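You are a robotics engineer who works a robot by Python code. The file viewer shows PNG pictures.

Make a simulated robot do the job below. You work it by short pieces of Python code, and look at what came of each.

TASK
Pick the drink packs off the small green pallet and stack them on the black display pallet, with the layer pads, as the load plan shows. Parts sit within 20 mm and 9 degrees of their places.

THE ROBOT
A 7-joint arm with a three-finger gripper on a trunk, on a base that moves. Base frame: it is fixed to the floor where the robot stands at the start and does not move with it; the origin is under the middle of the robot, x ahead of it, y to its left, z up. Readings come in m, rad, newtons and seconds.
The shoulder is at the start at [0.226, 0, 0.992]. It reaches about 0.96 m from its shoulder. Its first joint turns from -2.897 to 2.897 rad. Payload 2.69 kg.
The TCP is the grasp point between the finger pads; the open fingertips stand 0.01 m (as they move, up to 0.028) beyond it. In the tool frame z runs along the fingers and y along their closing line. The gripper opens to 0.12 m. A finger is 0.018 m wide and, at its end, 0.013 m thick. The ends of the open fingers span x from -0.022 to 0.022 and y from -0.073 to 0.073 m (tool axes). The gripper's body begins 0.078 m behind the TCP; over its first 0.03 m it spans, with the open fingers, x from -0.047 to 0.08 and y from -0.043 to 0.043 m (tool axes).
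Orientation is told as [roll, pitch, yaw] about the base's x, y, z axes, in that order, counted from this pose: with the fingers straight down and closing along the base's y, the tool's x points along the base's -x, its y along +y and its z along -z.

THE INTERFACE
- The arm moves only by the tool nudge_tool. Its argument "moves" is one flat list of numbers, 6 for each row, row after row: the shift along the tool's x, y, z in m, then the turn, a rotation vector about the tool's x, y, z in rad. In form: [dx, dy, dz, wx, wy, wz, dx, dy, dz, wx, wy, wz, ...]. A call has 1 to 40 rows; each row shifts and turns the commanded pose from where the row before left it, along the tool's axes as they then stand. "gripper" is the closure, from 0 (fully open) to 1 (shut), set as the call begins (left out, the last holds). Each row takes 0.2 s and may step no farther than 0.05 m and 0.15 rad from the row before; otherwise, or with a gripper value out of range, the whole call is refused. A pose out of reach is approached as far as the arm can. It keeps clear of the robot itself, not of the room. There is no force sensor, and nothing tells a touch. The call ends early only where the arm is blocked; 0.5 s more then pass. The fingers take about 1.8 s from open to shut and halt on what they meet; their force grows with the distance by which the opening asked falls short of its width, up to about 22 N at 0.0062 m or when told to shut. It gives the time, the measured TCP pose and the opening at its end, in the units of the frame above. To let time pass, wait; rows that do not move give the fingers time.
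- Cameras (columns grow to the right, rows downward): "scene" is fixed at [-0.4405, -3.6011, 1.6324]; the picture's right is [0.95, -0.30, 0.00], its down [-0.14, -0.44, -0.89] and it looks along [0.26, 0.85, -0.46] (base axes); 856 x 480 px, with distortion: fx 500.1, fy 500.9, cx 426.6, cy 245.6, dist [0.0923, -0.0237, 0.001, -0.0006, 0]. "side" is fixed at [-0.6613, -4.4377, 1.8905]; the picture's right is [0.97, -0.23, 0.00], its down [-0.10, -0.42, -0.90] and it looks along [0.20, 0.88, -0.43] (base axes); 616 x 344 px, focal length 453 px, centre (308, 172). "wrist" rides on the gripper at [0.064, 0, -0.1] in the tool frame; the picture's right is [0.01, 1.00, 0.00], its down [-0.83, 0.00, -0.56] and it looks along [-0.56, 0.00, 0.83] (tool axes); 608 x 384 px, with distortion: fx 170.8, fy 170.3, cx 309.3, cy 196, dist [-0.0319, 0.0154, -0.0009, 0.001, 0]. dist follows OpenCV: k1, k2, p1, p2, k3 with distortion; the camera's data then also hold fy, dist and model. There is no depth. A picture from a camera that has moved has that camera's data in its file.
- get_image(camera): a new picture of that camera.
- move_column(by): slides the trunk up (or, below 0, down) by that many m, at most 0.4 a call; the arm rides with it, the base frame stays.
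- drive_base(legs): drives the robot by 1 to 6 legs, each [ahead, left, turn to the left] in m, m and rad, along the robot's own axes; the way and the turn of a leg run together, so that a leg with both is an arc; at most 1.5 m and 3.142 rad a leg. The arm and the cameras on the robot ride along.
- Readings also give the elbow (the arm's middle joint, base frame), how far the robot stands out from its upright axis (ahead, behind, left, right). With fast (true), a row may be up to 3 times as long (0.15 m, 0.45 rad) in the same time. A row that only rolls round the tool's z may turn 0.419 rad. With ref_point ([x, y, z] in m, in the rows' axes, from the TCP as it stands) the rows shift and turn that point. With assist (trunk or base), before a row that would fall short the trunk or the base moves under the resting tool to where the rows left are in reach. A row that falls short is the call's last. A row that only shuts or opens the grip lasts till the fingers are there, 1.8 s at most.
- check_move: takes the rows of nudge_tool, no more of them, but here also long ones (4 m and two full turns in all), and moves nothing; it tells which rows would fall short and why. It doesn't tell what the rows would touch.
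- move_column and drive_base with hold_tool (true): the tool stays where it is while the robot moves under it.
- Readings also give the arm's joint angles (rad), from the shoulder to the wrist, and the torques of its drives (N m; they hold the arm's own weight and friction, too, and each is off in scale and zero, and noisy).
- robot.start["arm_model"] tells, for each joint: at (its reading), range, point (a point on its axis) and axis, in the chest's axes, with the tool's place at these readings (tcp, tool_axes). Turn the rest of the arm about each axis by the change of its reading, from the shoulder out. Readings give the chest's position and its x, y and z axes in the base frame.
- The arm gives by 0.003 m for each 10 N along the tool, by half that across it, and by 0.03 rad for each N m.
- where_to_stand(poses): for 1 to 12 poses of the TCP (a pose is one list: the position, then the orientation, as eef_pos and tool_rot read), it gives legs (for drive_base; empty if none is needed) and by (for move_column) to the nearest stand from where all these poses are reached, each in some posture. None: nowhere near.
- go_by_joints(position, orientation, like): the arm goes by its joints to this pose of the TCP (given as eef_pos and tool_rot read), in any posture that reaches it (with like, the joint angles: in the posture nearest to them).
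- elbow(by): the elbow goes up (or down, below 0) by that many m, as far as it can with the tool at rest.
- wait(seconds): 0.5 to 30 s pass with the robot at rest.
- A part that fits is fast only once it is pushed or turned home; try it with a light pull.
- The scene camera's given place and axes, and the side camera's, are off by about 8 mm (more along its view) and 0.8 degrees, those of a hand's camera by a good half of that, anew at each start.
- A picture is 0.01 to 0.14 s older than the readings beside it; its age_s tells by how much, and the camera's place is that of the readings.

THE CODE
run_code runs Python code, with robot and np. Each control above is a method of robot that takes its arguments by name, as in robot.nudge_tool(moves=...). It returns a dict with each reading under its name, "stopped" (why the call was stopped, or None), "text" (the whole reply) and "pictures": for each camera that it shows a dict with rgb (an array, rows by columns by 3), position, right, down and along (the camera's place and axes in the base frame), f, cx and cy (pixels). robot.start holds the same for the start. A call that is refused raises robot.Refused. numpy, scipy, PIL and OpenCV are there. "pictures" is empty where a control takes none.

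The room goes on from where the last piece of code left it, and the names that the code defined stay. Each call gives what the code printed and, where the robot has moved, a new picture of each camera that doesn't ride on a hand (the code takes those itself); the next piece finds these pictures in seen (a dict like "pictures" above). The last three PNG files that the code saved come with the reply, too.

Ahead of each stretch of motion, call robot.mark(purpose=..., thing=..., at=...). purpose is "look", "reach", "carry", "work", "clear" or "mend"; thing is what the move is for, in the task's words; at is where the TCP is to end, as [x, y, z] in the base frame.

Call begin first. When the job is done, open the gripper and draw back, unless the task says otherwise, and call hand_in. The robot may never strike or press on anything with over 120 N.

Request:
begin()

```text
The code runs in /workdir/runs/start0.
t: 0.0
eef_pos: [0.5171, -0.1223, 0.9908]
tool_rot: [0.0, 0.0, -0.001]
finger_gap: 0.1199
joint angles: [1.487, 1.726, -0.93, 2.189, -1.037, 1.972, -2.278]
joint torques: [0.67, 12.68, 8.06, -2.09, -0.01, -0.04, 0.05]
elbow: [0.2828, -0.3494, 1.0692]
trunk travel left (down, up): [-0.569, 0.044]
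robot x, y, heading: [-0.0009, -0.0013, 0.0]
stands out: [0.568, 0.306, 0.306, 0.418]
chest position: [0.1265, 0.0001, 0.9925]
chest axes: [[1.0, 0.0, 0.0], [0.0, 1.0, 0.0], [0.0, 0.0, 1.0]]
at 0 s; pictures: scene, side
```

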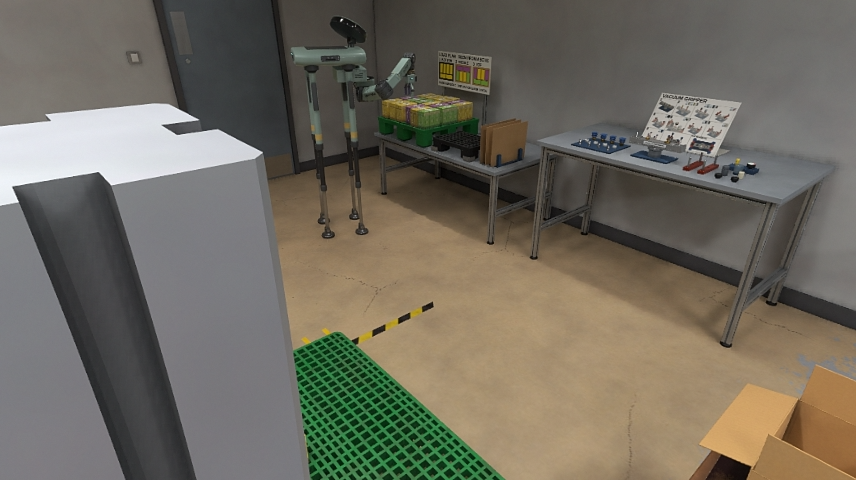

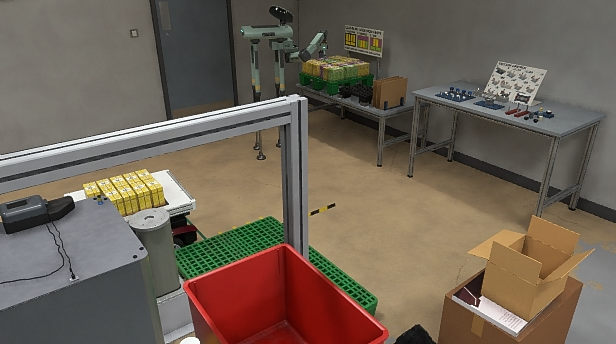

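```python
from PIL import Image
import cv2, json
print({k:v for k,v in robot.start.items() if k not in('pictures','text')})
r=robot.get_image(camera='wrist')
p=r['pictures']['wrist']
print({k:v for k,v in p.items() if k!='rgb'})
Image.fromarray(p['rgb']).resize((1216,768),Image.LANCZOS).save('w.png')
s=robot.start['pictures']['scene']['rgb']
Image.fromarray(s[20:200,340:560]).resize((1320,1080),Image.LANCZOS).save('s.png')
s=robot.start['pictures']['side']['rgb']
Image.fromarray(s[10:130,280:430]).resize((1200,960),Image.LANCZOS).save('s2.png')
```

```text
{'stopped': None, 't': 0.0, 'eef_pos': [0.5171, -0.1223, 0.9908], 'tool_rot': [0.0, 0.0, -0.001], 'finger_gap': 0.1199, 'joint angles': [1.487, 1.726, -0.93, 2.189, -1.037, 1.972, -2.278], 'joint torques': [0.67, 12.68, 8.06, -2.09, -0.01, -0.04, 0.05], 'elbow': [0.2828, -0.3494, 1.0692], 'trunk travel left (down, up)': [-0.569, 0.044], 'robot x, y, heading': [-0.0009, -0.0013, 0.0], 'stands out': [0.568, 0.306, 0.306, 0.418], 'chest position': [0.1265, 0.0001, 0.9925], 'chest axes': [[1.0, 0.0, 0.0], [0.0, 1.0, 0.0], [0.0, 0.0, 1.0]], 'arm_model': {'at': [1.48754, 1.72631, -0.93026, 2.18899, -1.03655, 1.97222, -2.27783], 'range': [[-2.86234, 2.86234], [-1.15192, 2.16421], [-2.56563, 2.56563], [0.03491, 2.56563], [-2.86234, 2.86234], [-2.00713, 2.00713], [-3.00197, 3.00197]], 'point': [[0.1, 0.0, 0.1], [0.1, 0.0, 0.0], [0.1089, -0.1063, 0.0167], [0.1575, -0.3488, 0.0766], [0.2448, -0.2932, 0.1382], [0.3911, -0.1219, 0.234], [0.3911, -0.1218, 0.164]], 'axis': [[0.0, 0.0, -1.0], [-0.9965, -0.0831, 0.0], [0.0821, -0.9845, 0.1548], [-0.6058, 0.074, 0.7921], [0.5973, 0.7, 0.3914], [-0.7608, 0.649, 0.0004], [0.0002, 0.0007, -1.0]], 'slides': [False, False, False, False, False, False, False], 'tcp': [0.3911, -0.1217, -0.0014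], 'tool_axes': [[-1.0, -0.0007, -0.0002], [-0.0007, 1.0, 0.0007], [0.0002, 0.0007, -1.0]]}}
{'position': array([ 0.4533, -0.1224,  1.0904]), 'right': array([-0.0042,  1.    ,  0.0021]), 'down': array([0.8313, 0.0023, 0.5558]), 'along': array([ 0.5557,  0.004 , -0.8313]), 'f': 170.8, 'cx': 309.3, 'cy': 196.0, 'fy': 170.3, 'dist': array([-0.0319,  0.0154, -0.0009,  0.001 ,  0.    ]), 'model': 'radial', 'age_s': 0.127}
at 0 s; pictures: w.png, s.png, s2.png
```

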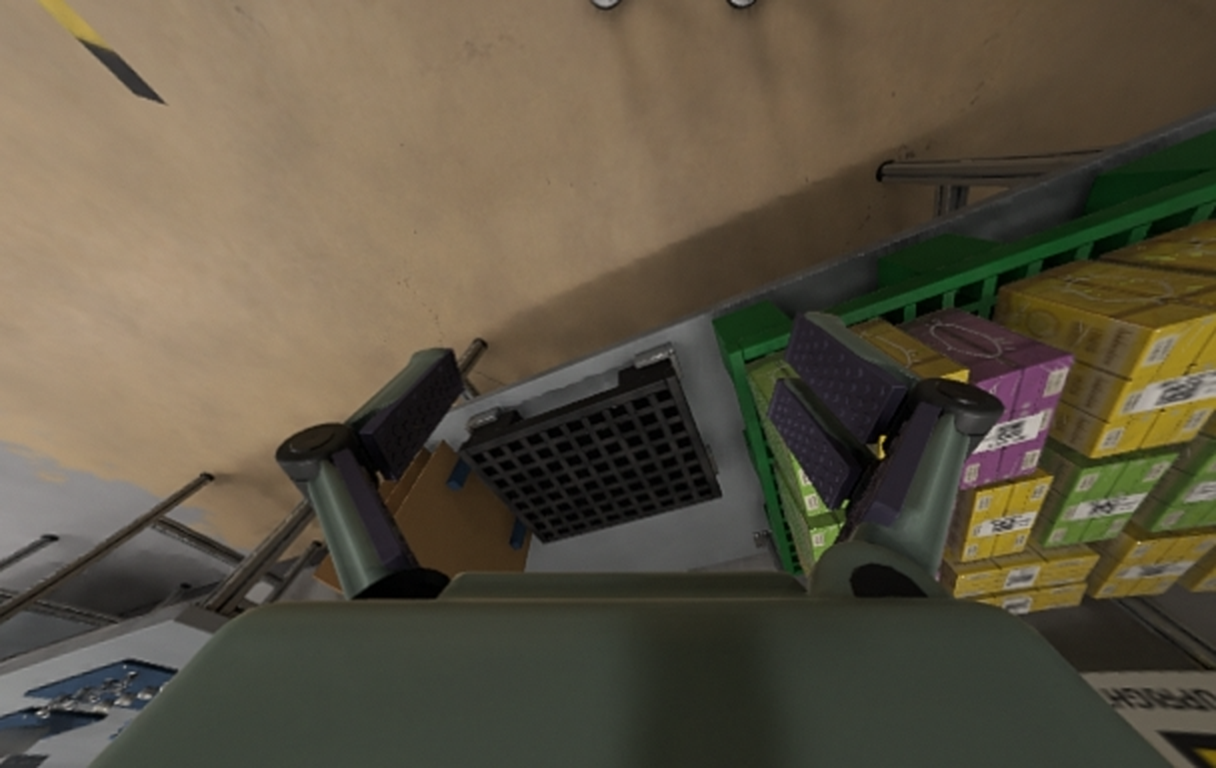

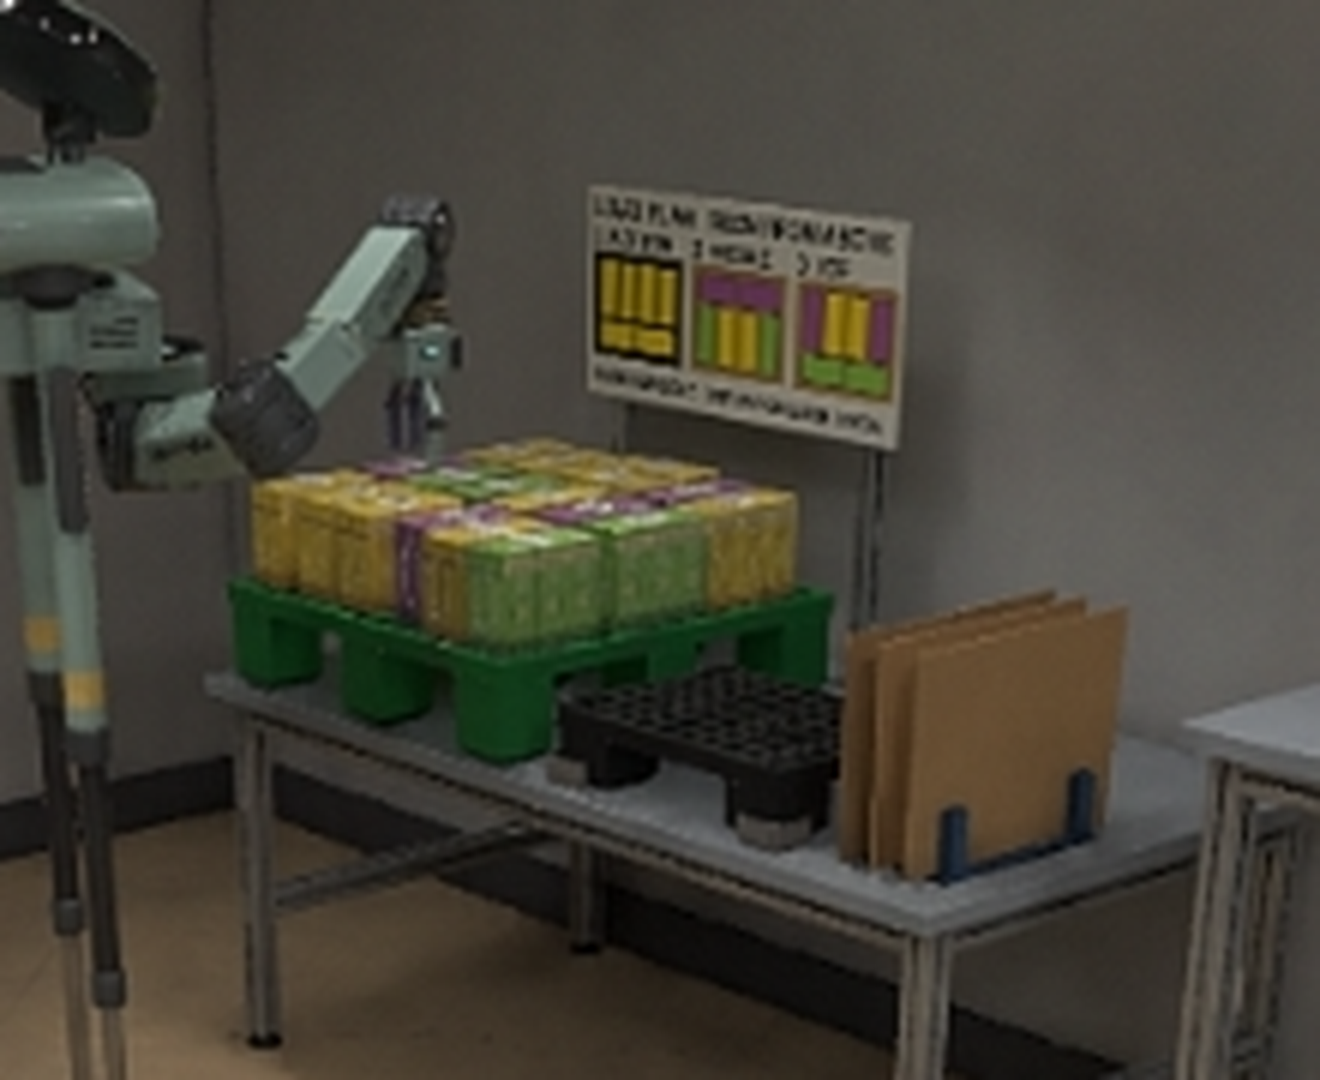

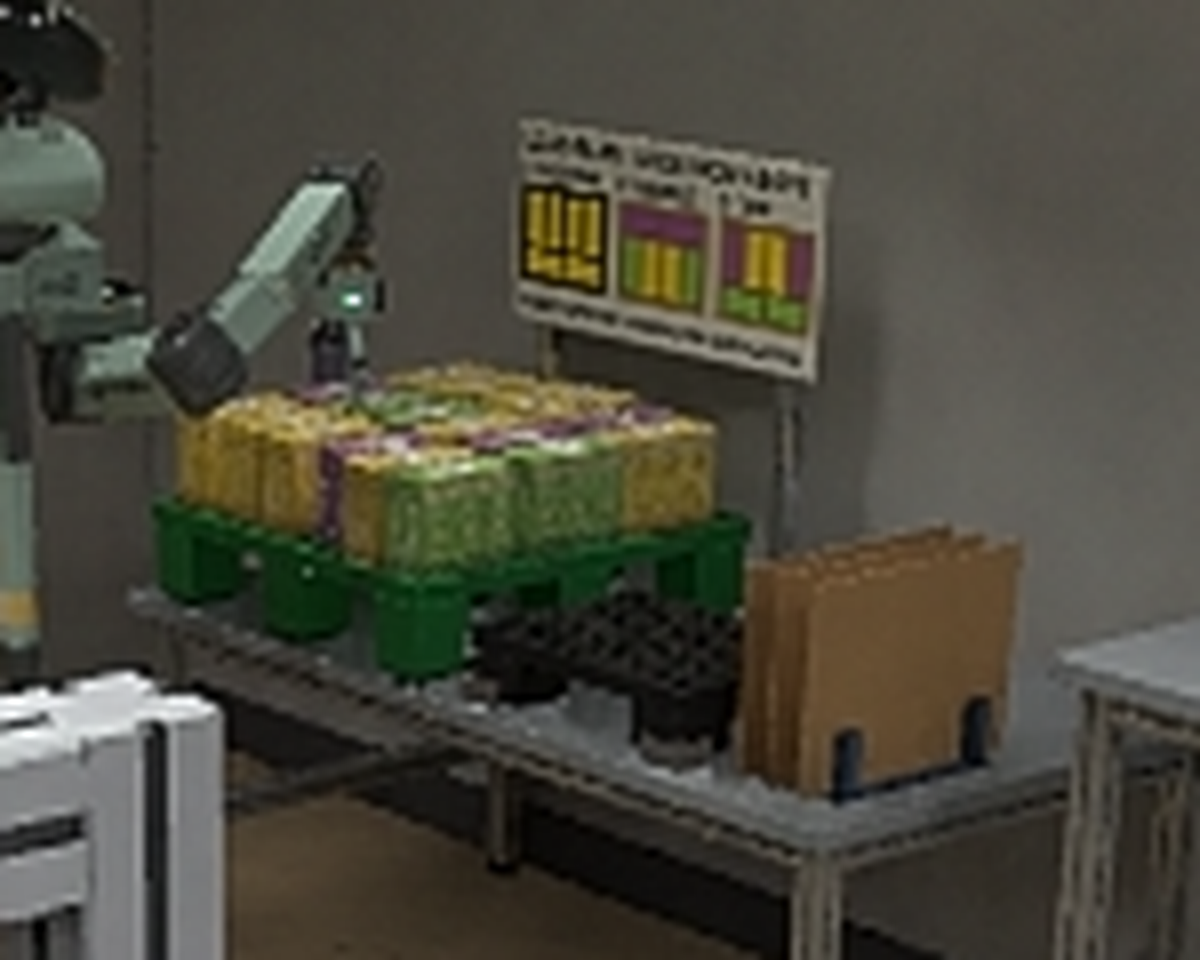

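```python
from scipy.spatial.transform import Rotation as Rot
for c in ('scene','side'):
    print({k:v for k,v in robot.start['pictures'][c].items() if k!='rgb'})
def Kd(p):
    K=np.array([[p['f'],0,p['cx']],[0,p.get('fy',p['f']),p['cy']],[0,0,1.]])
    return K,np.array(p.get('dist',np.zeros(5)),float)
def Rc(p): return np.array([p['right'],p['down'],p['along']]).T
def ray(p,u,v):
    K,d=Kd(p)
    n=cv2.undistortPointsIter(np.array([[[u,v]]],float),K,d,None,None,(3,100,1e-10))[0,0]
    r=Rc(p)@np.array([n[0],n[1],1]); return r/np.linalg.norm(r)
def onz(p,u,v,z):
    r=ray(p,u,v); o=np.array(p['position']); return o+r*(z-o[2])/r[2]
def proj(p,P):
    K,d=Kd(p); P=np.atleast_2d(np.array(P,float))
    Q=(P-np.array(p['position']))@Rc(p)
    return cv2.projectPoints(Q,np.zeros(3),np.zeros(3),K,d)[0][:,0]
def tri(obs):
    A=np.zeros((3,3));b=np.zeros(3)
    for p,u,v in obs:
        r=ray(p,u,v);M=np.eye(3)-np.outer(r,r);A+=M;b+=M@np.array(p['position'])
    X=np.linalg.solve(A,b)
    return X,[np.round(proj(p,X)[0]-[u,v],1) for p,u,v in obs]
def avg(cam,n=8):
    ps=[robot.get_image(camera=cam)['pictures'][cam] for i in range(n)]
    q=dict(ps[-1]); q['rgb']=np.mean([x['rgb'].astype(float) for x in ps],0).round().astype(np.uint8); return q
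def crop(p,x0,y0,x1,y1,s,name,gain=1.0,grid=None):
    im=p['rgb'][y0:y1,x0:x1].astype(float)
    im=(255*np.clip(im/255*gain,0,1)**0.85).astype(np.uint8)
    im=cv2.resize(im,None,fx=s,fy=s,interpolation=cv2.INTER_CUBIC)
    if grid:
        for x in range((x0//grid+1)*grid,x1,grid):
            X=int((x-x0+.5)*s); cv2.line(im,(X,0),(X,10),(255,255,255),1); cv2.putText(im,str(x),(X-12,22),0,0.4,(255,255,255),1)
        for y in range((y0//grid+1)*grid,y1,grid):
            Y=int((y-y0+.5)*s); cv2.line(im,(0,Y),(10,Y),(255,255,255),1); cv2.putText(im,str(y),(12,Y+4),0,0.4,(255,255,255),1)
    Image.fromarray(im).save(name); return im
W0=avg('wrist'); S0=avg('scene'); D0=avg('side')
crop(S0,430,42,500,102,16,'a.png',1.3)
crop(S0,370,80,540,185,8,'b.png',1.4,10)
crop(W0,150,100,608,330,3,'c.png',1.4,20)
```

```text
{'position': array([-0.4405, -3.6011,  1.6324]), 'right': array([ 0.955 , -0.2967,  0.    ]), 'down': array([-0.1367, -0.44  , -0.8875]), 'along': array([ 0.2633,  0.8475, -0.4608]), 'f': 500.1, 'cx': 426.6, 'cy': 245.6, 'fy': 500.9, 'dist': array([ 0.0923, -0.0237,  0.001 , -0.0006,  0.    ]), 'model': 'radial', 'age_s': 0.112}
{'position': array([-0.6613, -4.4377,  1.8905]), 'right': array([ 0.9741, -0.2262,  0.    ]), 'down': array([-0.0974, -0.4195, -0.9025]), 'along': array([ 0.2041,  0.8791, -0.4307]), 'f': 452.8, 'cx': 308.0, 'cy': 172.0, 'age_s': 0.129}
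at 0 s; pictures: a.png, b.png, c.png
```

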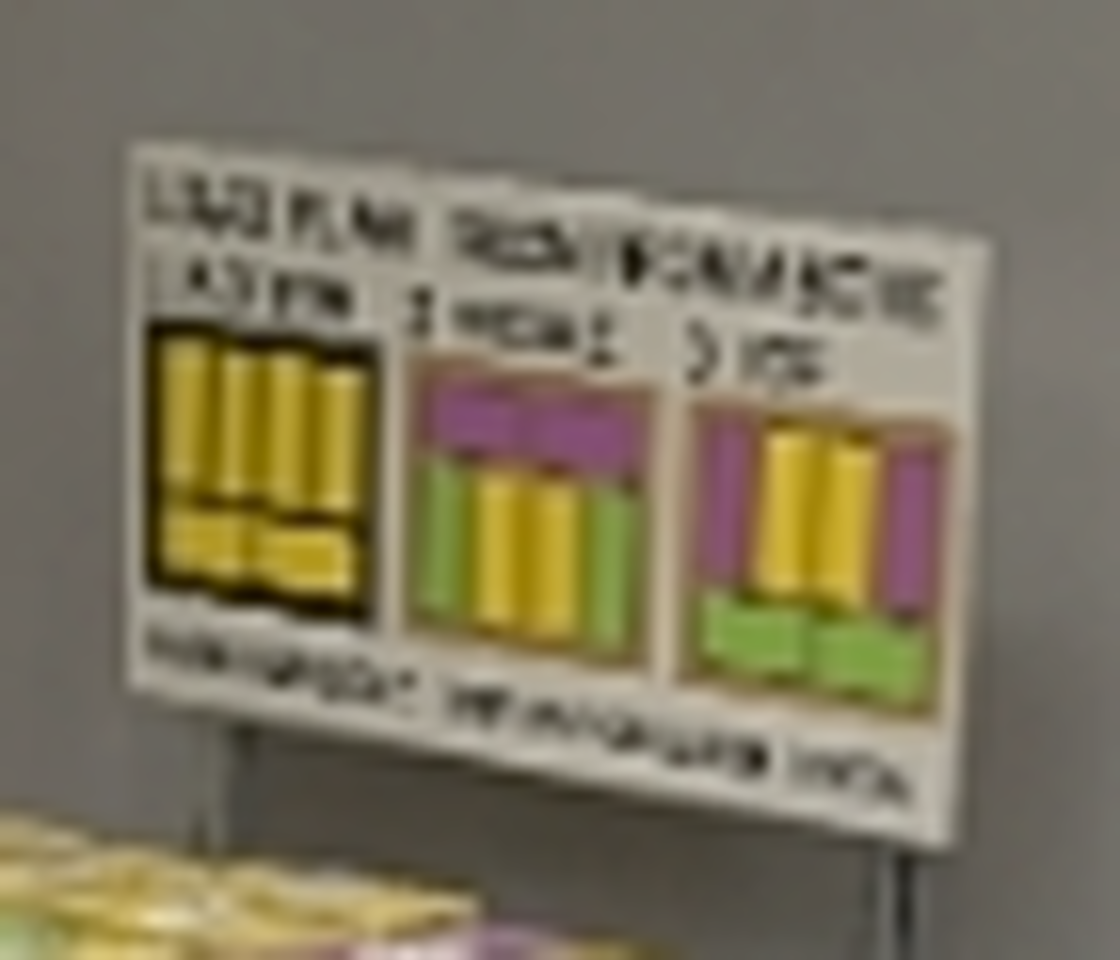

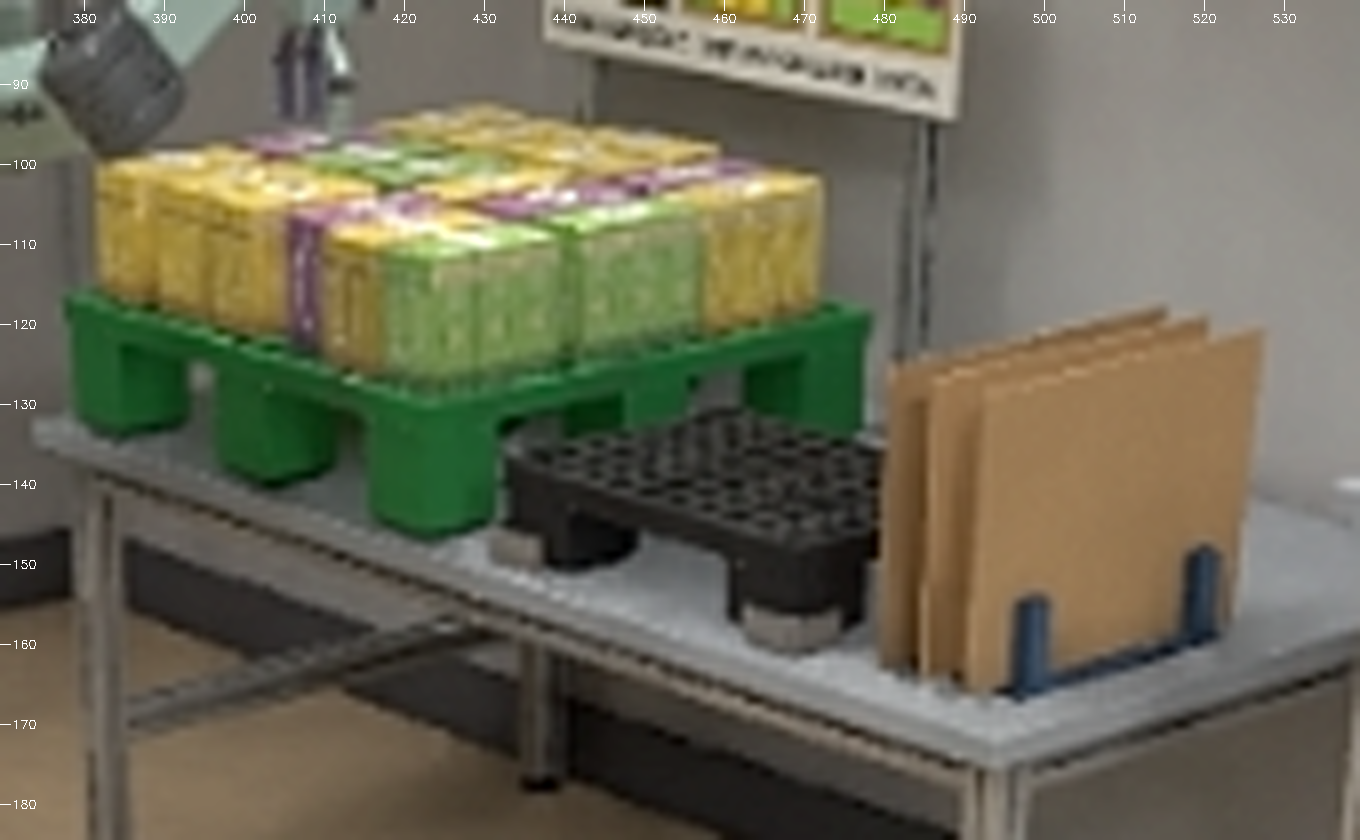

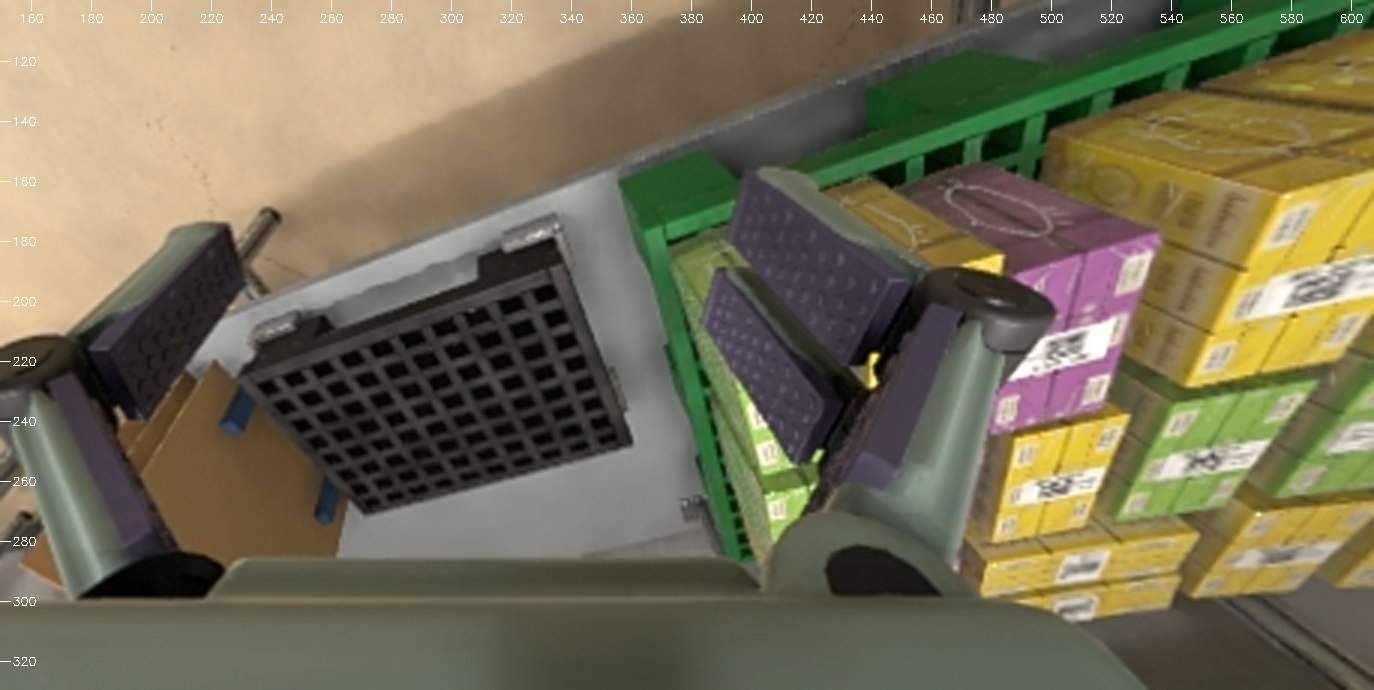

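```python
np.set_printoptions(precision=4,suppress=True,linewidth=150)
print('blackFL',tri([(S0,432.7,136.5),(W0,338,188)]))
print('blackFR',tri([(S0,469,148.5),(W0,228.5,224)]))
print('blackBL',tri([(S0,461,130),(W0,360.5,247)]))
print('greenFR',tri([(S0,424,130.5),(W0,366,173)]))
print('leg',tri([(S0,490.5,243),(W0,240,171)]), onz(S0,490.5,243,0), onz(W0,240,171,0))
print('leg2',tri([(S0,383.5,193.5),(W0,441,85)]), onz(S0,383.5,193.5,0), onz(W0,441,85,0))
print('purple FL top',tri([(S0,405.5,106.5),(W0,536,177)]))
for z in (0.55,0.58,0.6,0.62,0.65):
    print(z,[onz(W0,*uv,z)[:2] for uv in [(338,188),(228.5,224),(271,271),(360.5,247)]])
print('plan',[tri([(S0,430+a/16,42+b/16),(D0,280+c/8,10+d/8)]) for a,b,c,d in [(128,142,522,120),(993,238,830,168),(950,845,815,383),(128,688,515,315)]])
```

```text
blackFL (array([ 0.7273, -0.0269,  0.6164]), [array([ 1.1, -0.6]), array([ 0.5, -3. ])])
blackFR (array([ 0.8714, -0.4124,  0.6253]), [array([ 1.4, -1.4]), array([ 0.6, -3.9])])
blackBL (array([1.0004, 0.0894, 0.6216]), [array([ 1.1, -1.4]), array([-0.1, -3.5])])
greenFR (array([0.6712, 0.0436, 0.6435]), [array([0., 0.]), array([ 0., -0.])])
leg (array([ 0.9829, -0.6202, -0.0396]), [array([ 0.9, -0.4]), array([ 0.1, -1. ])]) [ 0.9403 -0.6957  0.    ] [ 0.9719 -0.6052  0.    ]
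leg2 (array([ 0.4585,  0.6344, -0.0665]), [array([-0.2,  0. ]), array([-0.2,  0.3])]) [0.4245 0.4674 0.    ] [0.4568 0.5914 0.    ]
purple FL top (array([0.6211, 0.3769, 0.7577]), [array([ 0.4, -0. ]), array([ 1.3, -1.5])])
0.55 [array([ 0.7786, -0.014 ]), array([ 0.9614, -0.4678]), array([ 1.3089, -0.3269]), array([1.109 , 0.1268])]
0.58 [array([ 0.7606, -0.02  ]), array([ 0.9332, -0.4486]), array([ 1.2614, -0.3156]), array([1.0726, 0.113 ])]
0.6 [array([ 0.7485, -0.024 ]), array([ 0.9144, -0.4358]), array([ 1.2297, -0.308 ]), array([1.0484, 0.1037])]
0.62 [array([ 0.7365, -0.028 ]), array([ 0.8956, -0.423 ]), array([ 1.1981, -0.3004]), array([1.0241, 0.0945])]
0.65 [array([ 0.7184, -0.034 ]), array([ 0.8673, -0.4039]), array([ 1.1506, -0.2891]), array([0.9877, 0.0807])]
plan [(array([1.314 , 1.7209, 1.0201]), [array([-2.1, -1.9]), array([1.6, 1.5])]), (array([1.2356, 0.1617, 1.1548]), [array([-1.8, -3.8]), array([1.3, 2.7])]), (array([ 1.0735, -0.2127,  0.9563]), [array([-0.7, -4.1]), array([0.5, 2.9])]), (array([0.9924, 0.7288, 0.8734]), [array([-1.8, -3.4]), array([1.3, 2.5])])]
at 0 s; pictures: none, as the robot has not moved
```

```python
for z in (0.48,0.5,0.52,0.54):
    a=onz(W0,230,202.5,z);b=onz(W0,355,155.5,z);c=onz(W0,470,109,z)
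    d=onz(S0,494.5,172.5,z);e=onz(S0,374,133,z)
    ang=np.degrees(np.arctan2(*(c-a)[1::-1]))-90
    ang2=np.degrees(np.arctan2(*(e-d)[1::-1]))-90
    n=np.array([np.cos(np.radians(ang)),np.sin(np.radians(ang)),0])
    print(z,ang,ang2,[round(x@n,3) for x in (a,b,c,d,e)],d,e)
print('feet',onz(W0,302,0,0.03),onz(W0,370,0,0.03))
for uv in [(328,236),(362,232),(324,221),(355,217)]: print(onz(S0,*uv,0.01))
crop(S0,280,0,440,250,4,'a.png',1.4,20)
```

```text
0.48 23.407470861451245 24.665980875904893 [np.float64(0.636), np.float64(0.643), np.float64(0.636), np.float64(0.683), np.float64(0.653)] [ 0.9927 -0.5734  0.48  ] [0.4119 0.6915 0.48  ]
0.5 23.40747086145126 24.665980875904893 [np.float64(0.627), np.float64(0.634), np.float64(0.627), np.float64(0.64), np.float64(0.61)] [ 0.9678 -0.6259  0.5   ] [0.3971 0.617  0.5   ]
0.52 23.40747086145126 24.665980875904893 [np.float64(0.619), np.float64(0.625), np.float64(0.619), np.float64(0.596), np.float64(0.566)] [ 0.943  -0.6785  0.52  ] [0.3823 0.5425 0.52  ]
0.54 23.407470861451245 24.665980875904893 [np.float64(0.61), np.float64(0.616), np.float64(0.61), np.float64(0.552), np.float64(0.523)] [ 0.9181 -0.731   0.54  ] [0.3675 0.468  0.54  ]
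feet [ 0.1576 -0.1535  0.03  ] [0.1575 0.1355 0.03  ]
[-0.1541 -0.2592  0.01  ]
[ 0.0939 -0.2663  0.01  ]
[-0.1493  0.0128  0.01  ]
[0.0922 0.0175 0.01  ]
at 0 s; pictures: a.png
```

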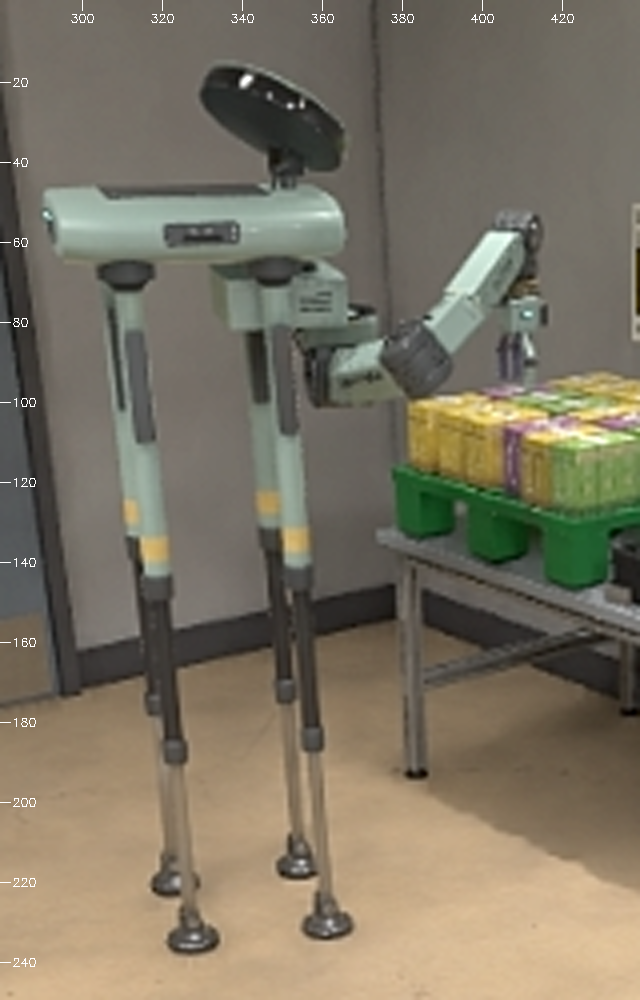

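```python
R0=np.diag([-1.,1,-1])
def Rof(rpy): return Rot.from_euler('xyz',rpy).as_matrix()@R0
def rpyof(R): return Rot.from_matrix(R@R0).as_euler('xyz')
TH=np.radians(23.0)
def Rz(a): return Rot.from_euler('z',a).as_matrix()
def B(u,v,z): return Rz(TH)@np.array([u,v,z],float)
def U(P): return np.asarray(P,float)@Rz(TH)
def show(r):
    print('t',r['t'],'uvz',U(r['eef_pos']),'rot',np.round(np.degrees(r['tool_rot'])-[0,0,np.degrees(TH)],2),'gap',r['finger_gap'],'stopped',r['stopped'])
    b=r['robot x, y, heading']
    print(' q',r['joint angles'],'elbow',U(r['elbow']),'base',U([b[0],b[1],0])[:2],round(np.degrees(b[2]-TH),2),'chestz',r['chest position'][2]); print(' tq',r['joint torques'])
robot.mark(purpose='reach',thing='drink packs on the green pallet',at=B(0.78,-0.22,0.99).tolist())
r=robot.drive_base(legs=[[0.28,-0.04,TH]])
show(r); print(r['text'])
W1=avg('wrist',4)
crop(W1,0,0,608,384,2,'a.png',1.3,50)
```

```text
t 2.2 uvz [ 0.782  -0.2048  0.9918] rot [-0.06 -0.11  0.84] gap 0.1199 stopped None
 q [1.487, 1.726, -0.93, 2.189, -1.037, 1.972, -2.278] elbow [ 0.5528 -0.4353  1.0693] base [ 0.2654 -0.0878] 0.89 chestz 0.9926
 tq [0.76, 12.44, 8.08, -1.97, -0.04, -0.12, 0.06]
t: 2.2
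eef_pos: [0.7999, 0.117, 0.9918]
tool_rot: [-0.001, -0.002, 0.416]
finger_gap: 0.1199
joint angles: [1.487, 1.726, -0.93, 2.189, -1.037, 1.972, -2.278]
joint torques: [0.76, 12.44, 8.08, -1.97, -0.04, -0.12, 0.06]
elbow: [0.6789, -0.1847, 1.0693]
trunk travel left (down, up): [-0.569, 0.044]
robot x, y, heading: [0.2786, 0.0229, 0.417]
stands out: [0.568, 0.306, 0.306, 0.418]
chest position: [0.3929, 0.0696, 0.9926]
chest axes: [[0.9144, 0.4048, -0.0002], [-0.4048, 0.9144, 0.0], [0.0002, 0.0001, 1.0]]
at 2 s; pictures: scene, side, a.png
```

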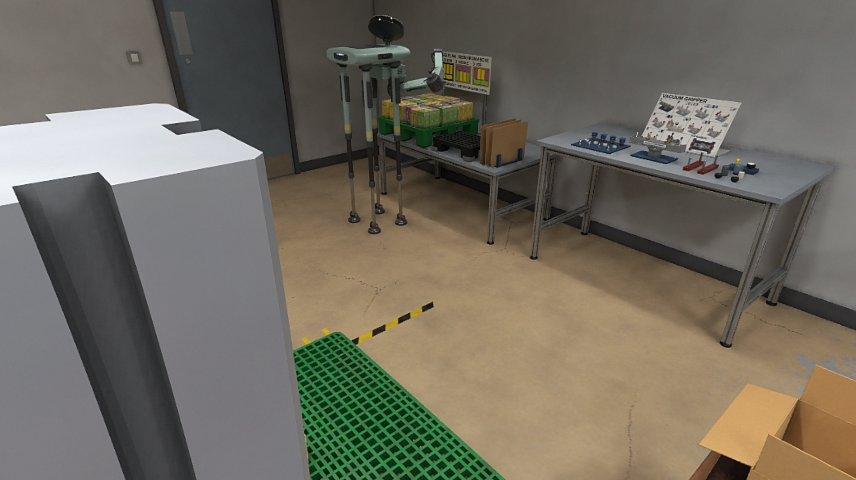

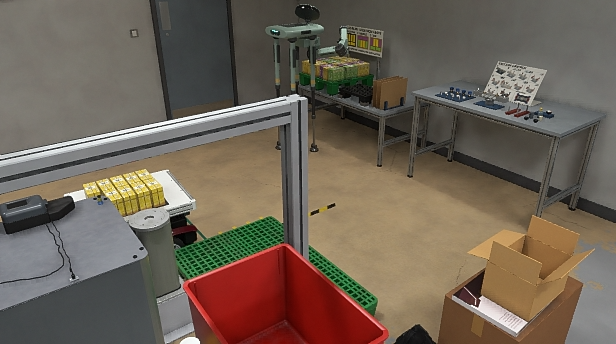

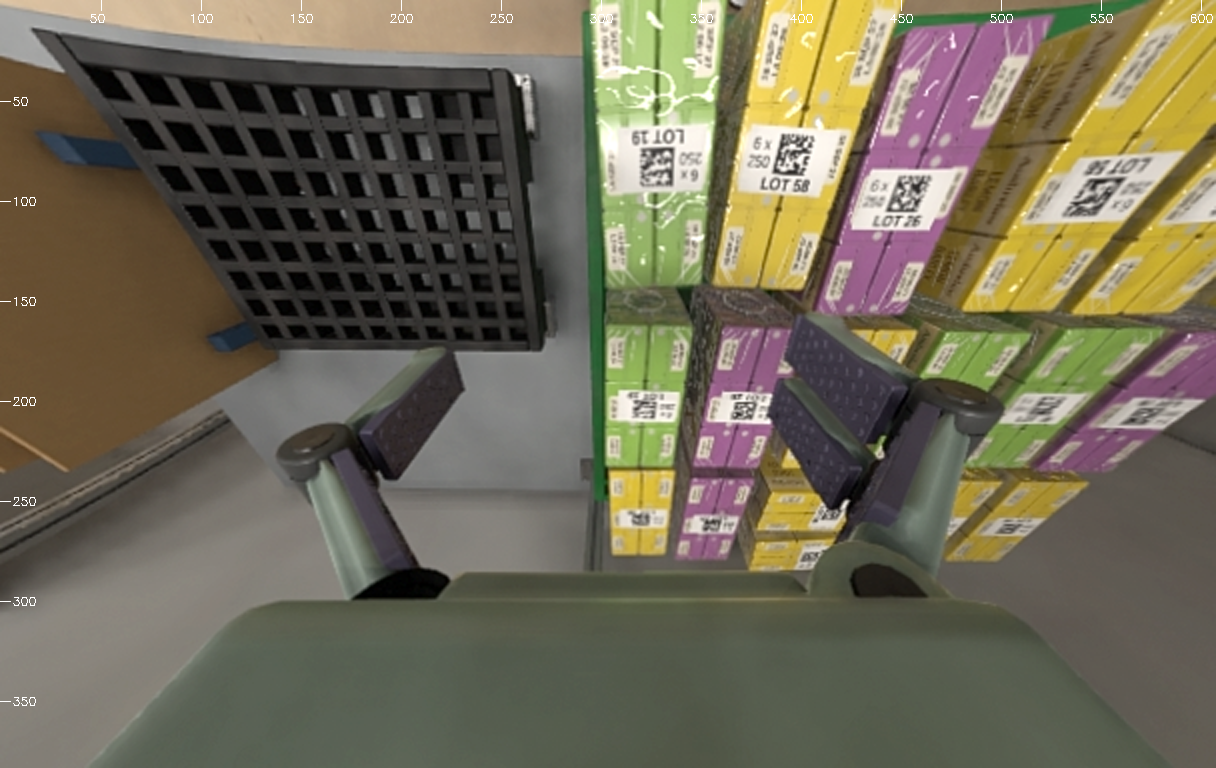

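```python
crop(W1,0,0,304,192,4,'a.png',1.6,20)
crop(W1,280,0,608,300,4,'b.png',1.2,20)
def triU(obs):
    X,e=tri(obs); return U(X),e
print('FL',triU([(W0,338,188),(W1,254,34.5)]))
print('FR',triU([(W0,228.5,224),(W1,16,14.5)]))
print('BR',triU([(W0,271,271),(W1,130,174)]))
print('BL',triU([(W0,360.5,247),(W1,271,175)]))
print('purple FL top',triU([(W0,536,177),(W1,526,8)]))
print('purple BL top',triU([(W0,519,237),(W1,452,156)]))
```

```text
FL (array([ 0.6445, -0.3125,  0.656 ]), [array([-0.2,  0.2]), array([ 0.4, -0.1])])
FR (array([ 0.6451, -0.7186,  0.6454]), [array([-0.5,  0.6]), array([2.9, 0.4])])
BR (array([ 0.9447, -0.7158,  0.6535]), [array([-0.4,  0.5]), array([ 1.1, -0.4])])
BL (array([ 0.9448, -0.3126,  0.6473]), [array([-0.2,  0.1]), array([ 0.3, -0.1])])
purple FL top (array([0.6522, 0.0234, 0.823 ]), [array([-1.7,  0.1]), array([ 2.9, -1.1])])
purple BL top (array([0.8122, 0.0268, 0.8291]), [array([-1.9, -0.2]), array([2. , 0.1])])
at 2 s; pictures: a.png, b.png
```

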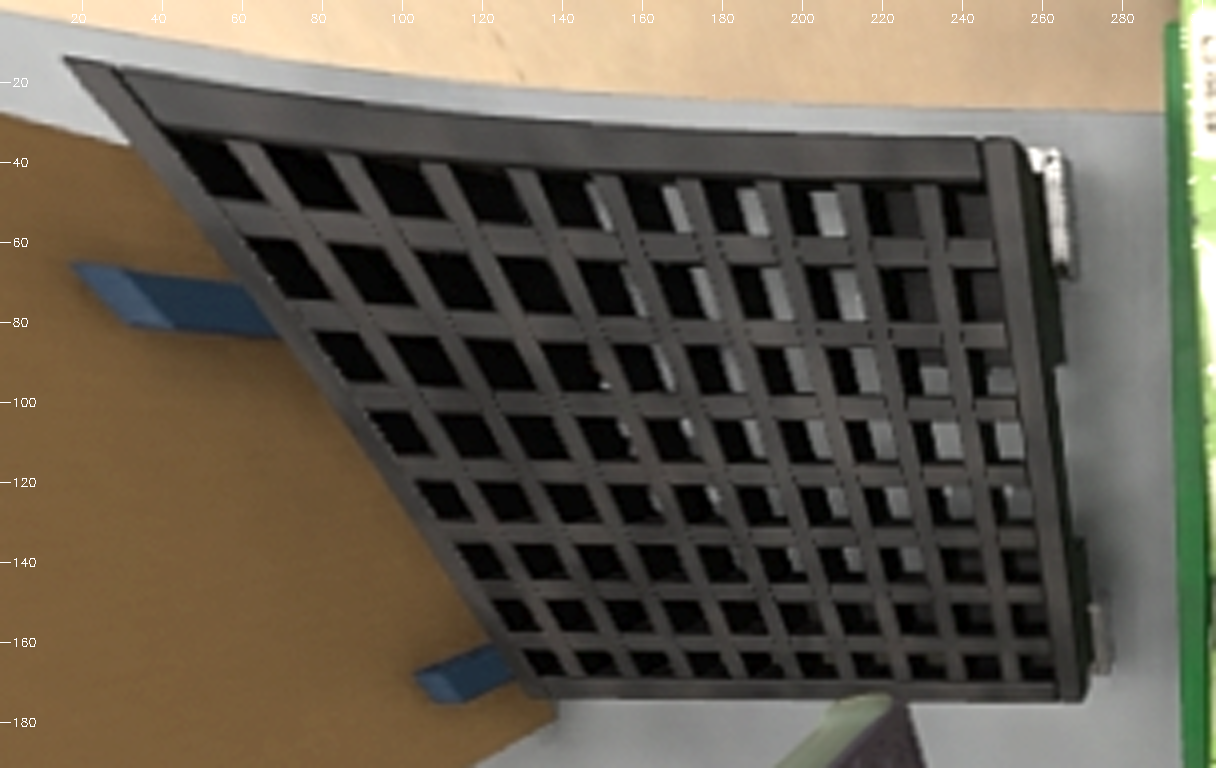

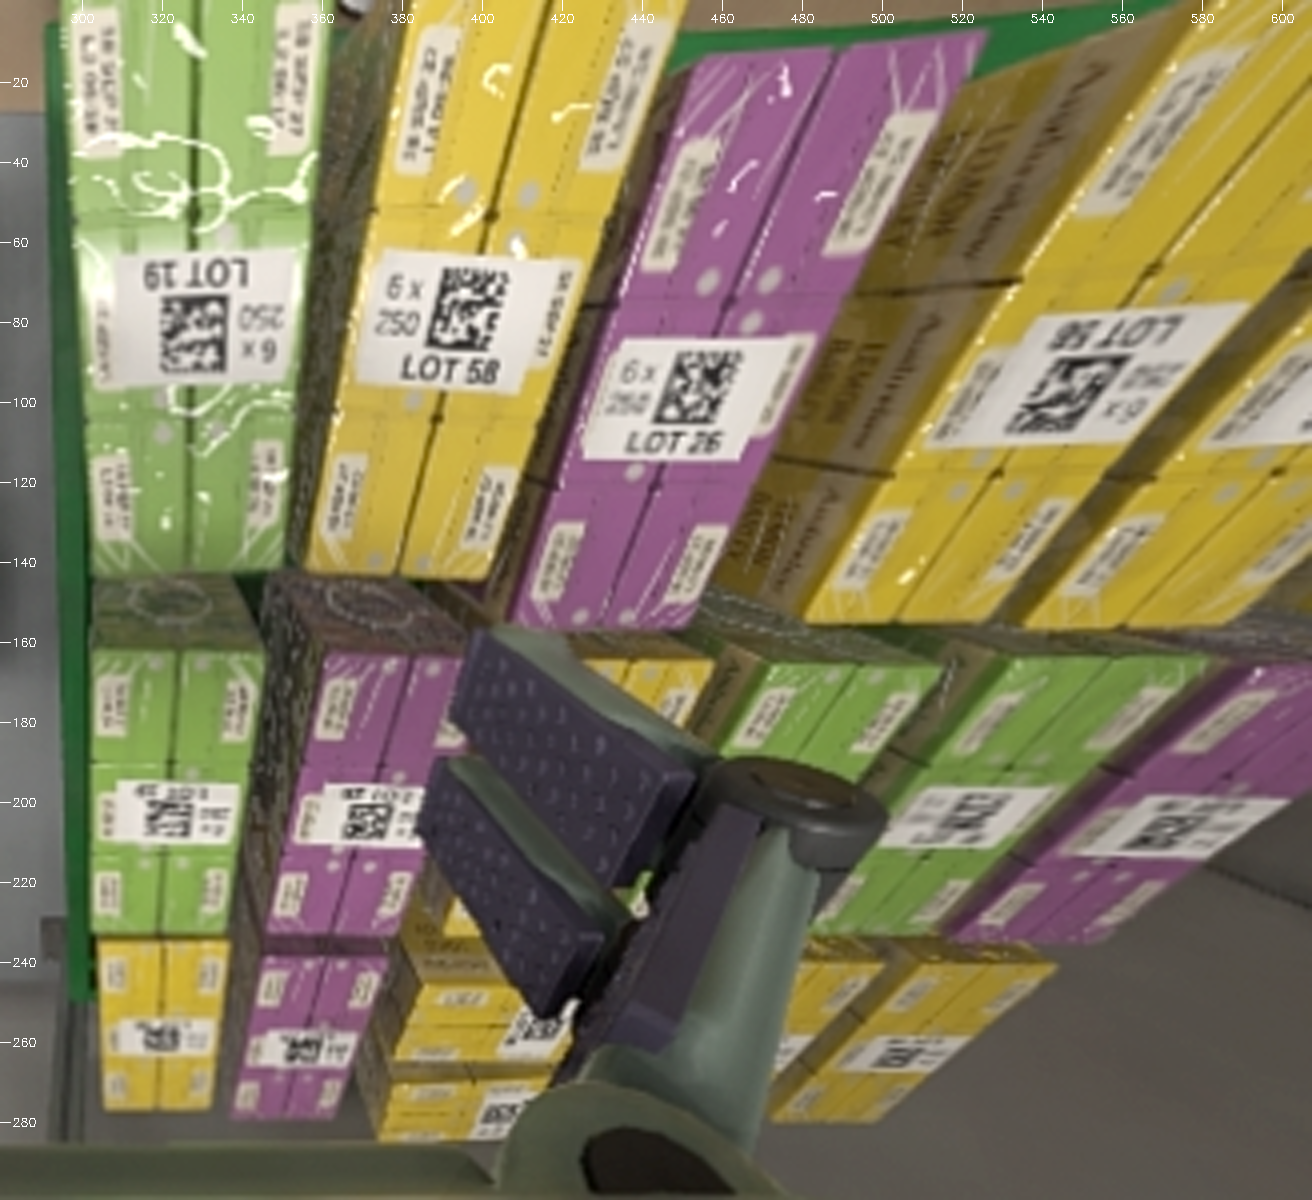

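```python
def ortho(p,z,u0,u1,v0,v1,res=0.001,gain=1.2,name=None,grid=0.05):
    us=np.arange(u1,u0,-res); vs=np.arange(v1,v0,-res)
    VV,UU=np.meshgrid(vs,us)
    P=np.stack([UU,VV,np.full_like(UU,z)],-1).reshape(-1,3)@Rz(TH).T
    Q=(P-np.array(p['position']))@Rc(p)
    K,d=Kd(p); x=Q[:,0]/Q[:,2]; y=Q[:,1]/Q[:,2]; r2=x*x+y*y
    rad=1+d[0]*r2+d[1]*r2**2+d[4]*r2**3
    xd=x*rad+2*d[2]*x*y+d[3]*(r2+2*x*x); yd=y*rad+d[2]*(r2+2*y*y)+2*d[3]*x*y
    mx=(K[0,0]*xd+K[0,2]); my=(K[1,1]*yd+K[1,2]); mx[Q[:,2]<0.01]=-10
    im=cv2.remap(p['rgb'],mx.reshape(UU.shape).astype(np.float32),my.reshape(UU.shape).astype(np.float32),cv2.INTER_CUBIC)
    im=(255*np.clip(im/255*gain,0,1)**0.85).astype(np.uint8)
    if grid:
        for v in np.arange(np.ceil(v0/grid)*grid,v1,grid):
            X=int(round((v1-v)/res)); cv2.line(im,(X,0),(X,12),(255,255,255),1); cv2.putText(im,'%.2f'%v,(X-16,24),0,0.4,(255,255,255),1)
            for u in np.arange(np.ceil(u0/grid)*grid,u1,grid):
                Y=int(round((u1-u)/res)); cv2.drawMarker(im,(X,Y),(0,0,255),cv2.MARKER_CROSS,7,1)
        for u in np.arange(np.ceil(u0/grid)*grid,u1,grid):
            Y=int(round((u1-u)/res)); cv2.line(im,(0,Y),(12,Y),(255,255,255),1); cv2.putText(im,'%.2f'%u,(14,Y+4),0,0.4,(255,255,255),1)
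    if name: Image.fromarray(im).save(name)
    return im
ortho(W1,0.82,0.58,1.3,-0.3,0.45,0.0007,name='a.png')
ortho(W0,0.82,0.58,1.3,-0.3,0.45,0.0007,name='b.png');
```

```text
at 2 s; pictures: a.png, b.png
```

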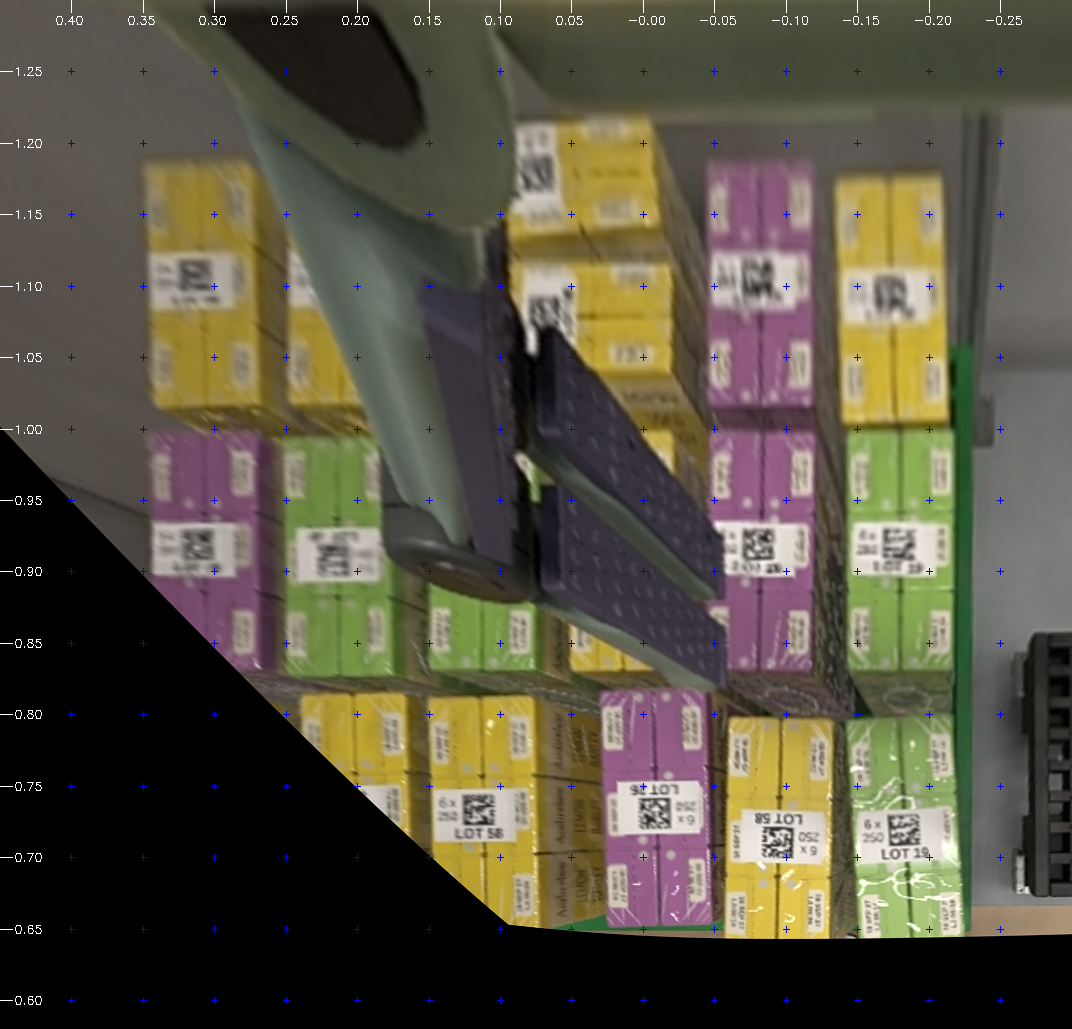

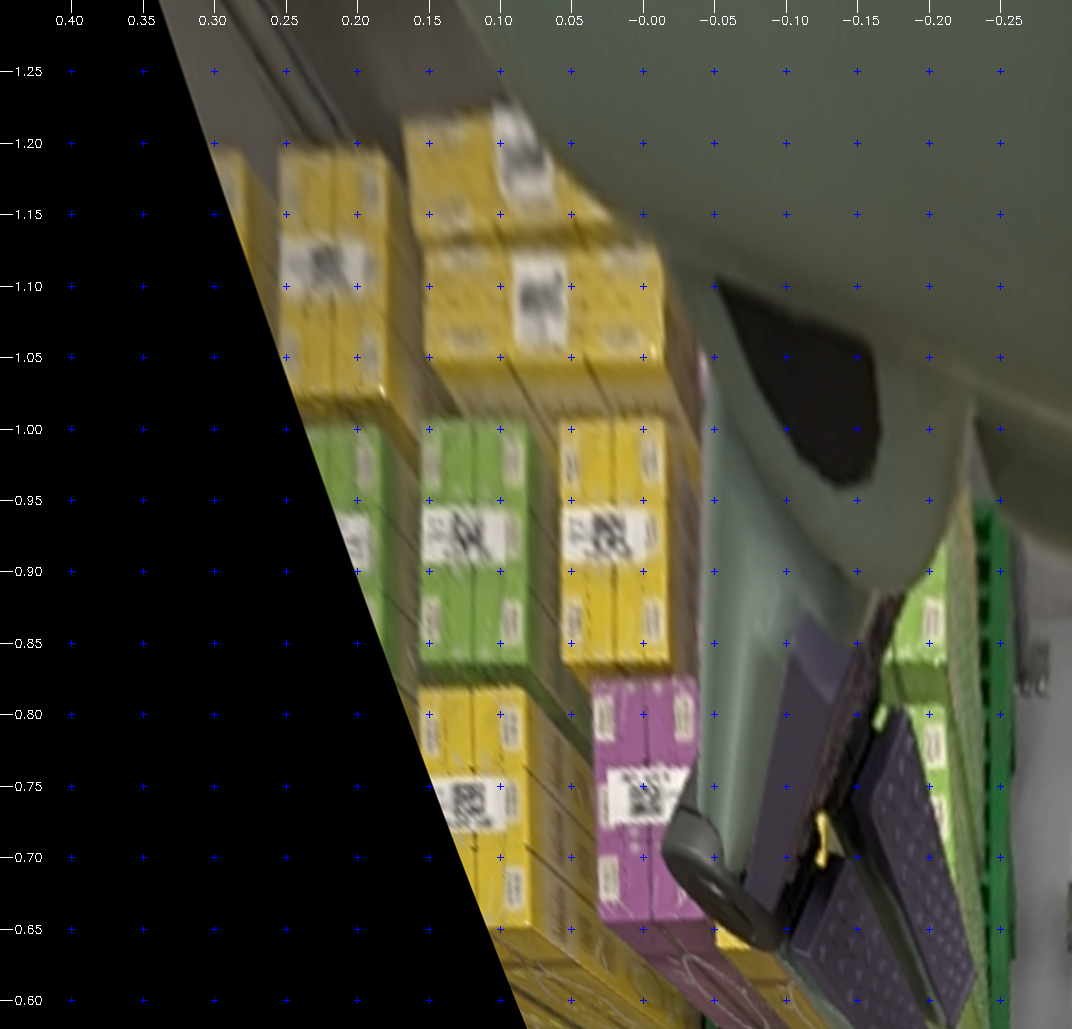

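```python
from scipy.optimize import least_squares
pts=[(B(0.6445,-0.3125,0.65),(432.7,136.5)),(B(0.645,-0.7158,0.65),(469,148.5)),(B(0.9448,-0.3126,0.65),(461,130)),
     (np.array([-0.157,-0.145,0.01]),(328,236)),(np.array([0.157,-0.145,0.01]),(362,232)),(np.array([-0.157,0.145,0.01]),(324,221)),(np.array([0.157,0.145,0.01]),(355,217)),
     (np.array([0.5171,-0.1223,0.985]),(409.5,94.5))]
def adj(p,w,t=np.zeros(3)):
    q=dict(p); Rw=Rot.from_rotvec(w).as_matrix()
    for k in('right','down','along'): q[k]=Rw@np.array(p[k])
    q['position']=np.array(p['position'])+t; return q
f=lambda w:np.concatenate([proj(adj(S0,w),P)[0]-uv for P,uv in pts])
s=least_squares(f,np.zeros(3)); wS=s.x; print(np.degrees(wS),s.fun.round(1))
Sc=adj(S0,wS)
def onu(p,a,b,u):
    r_=U(ray(p,a,b));o=U(p['position']);return o+r_*(u-o[0])/r_[0]
def onv(p,a,b,v):
    r_=U(ray(p,a,b));o=U(p['position']);return o+r_*(v-o[1])/r_[1]
for u in (1.25,1.3,1.35):
    print(u,[onu(Sc,430+a/16,42+b/16,u) for a,b in [(128,142),(993,238),(950,845),(128,688)]])
print('post',triU([(W0,381,269),(W1,293,233)]))
print('table',onu(Sc,494.5,172.5,0.61),onu(Sc,374,133,0.61))
print('green',onu(Sc,424,130.5,0.635),onu(Sc,424,146,0.635),onu(Sc,417.5,110.5,0.635),onu(Sc,417.5,127,0.635))
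for u in (0.64,0.66): print('pads',[onu(Sc,a,b,u) for a,b in [(481,125),(486,126.5),(492.5,128),(490.5,166)]])
crop(W0,480,280,608,384,8,'a.png',1.6)
```

```text
[ 0.7005  0.1286 -0.2188] [-1.1  1.1  0.4  0.3 -0.7  1.  -2.9 -0.2  4.7 -1.7 -3.6 -0.2  4.6 -1.1 -1.2  0.5]
1.25 [array([1.25  , 0.2998, 1.1644]), array([ 1.25  , -0.3259,  1.1664]), array([ 1.25  , -0.3196,  0.8865]), array([1.25  , 0.2975, 0.8887])]
1.3 [array([1.3   , 0.356 , 1.1567]), array([ 1.3   , -0.2799,  1.1588]), array([ 1.3   , -0.2735,  0.8743]), array([1.3   , 0.3537, 0.8766])]
1.35 [array([1.35  , 0.4122, 1.1491]), array([ 1.35  , -0.234 ,  1.1512]), array([ 1.35  , -0.2274,  0.8621]), array([1.35  , 0.4099, 0.8644])]
post (array([ 1.2514, -0.2615,  0.5772]), [array([-0.7,  0.6]), array([ 1. , -0.4])])
table [ 0.61   -0.9926  0.5545] [0.61   0.3977 0.5556]
green [ 0.635  -0.2359  0.6908] [ 0.635  -0.2343  0.5715] [ 0.635  -0.1616  0.8273] [ 0.635  -0.1587  0.7032]
pads [array([ 0.64  , -0.8211,  0.8339]), array([ 0.64  , -0.8669,  0.8321]), array([ 0.64  , -0.925 ,  0.8326]), array([ 0.64  , -0.9266,  0.5771])]
pads [array([ 0.66  , -0.8022,  0.8274]), array([ 0.66  , -0.8484,  0.8256]), array([ 0.66 , -0.907,  0.826]), array([ 0.66  , -0.9085,  0.5685])]
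at 2 s; pictures: a.png
```

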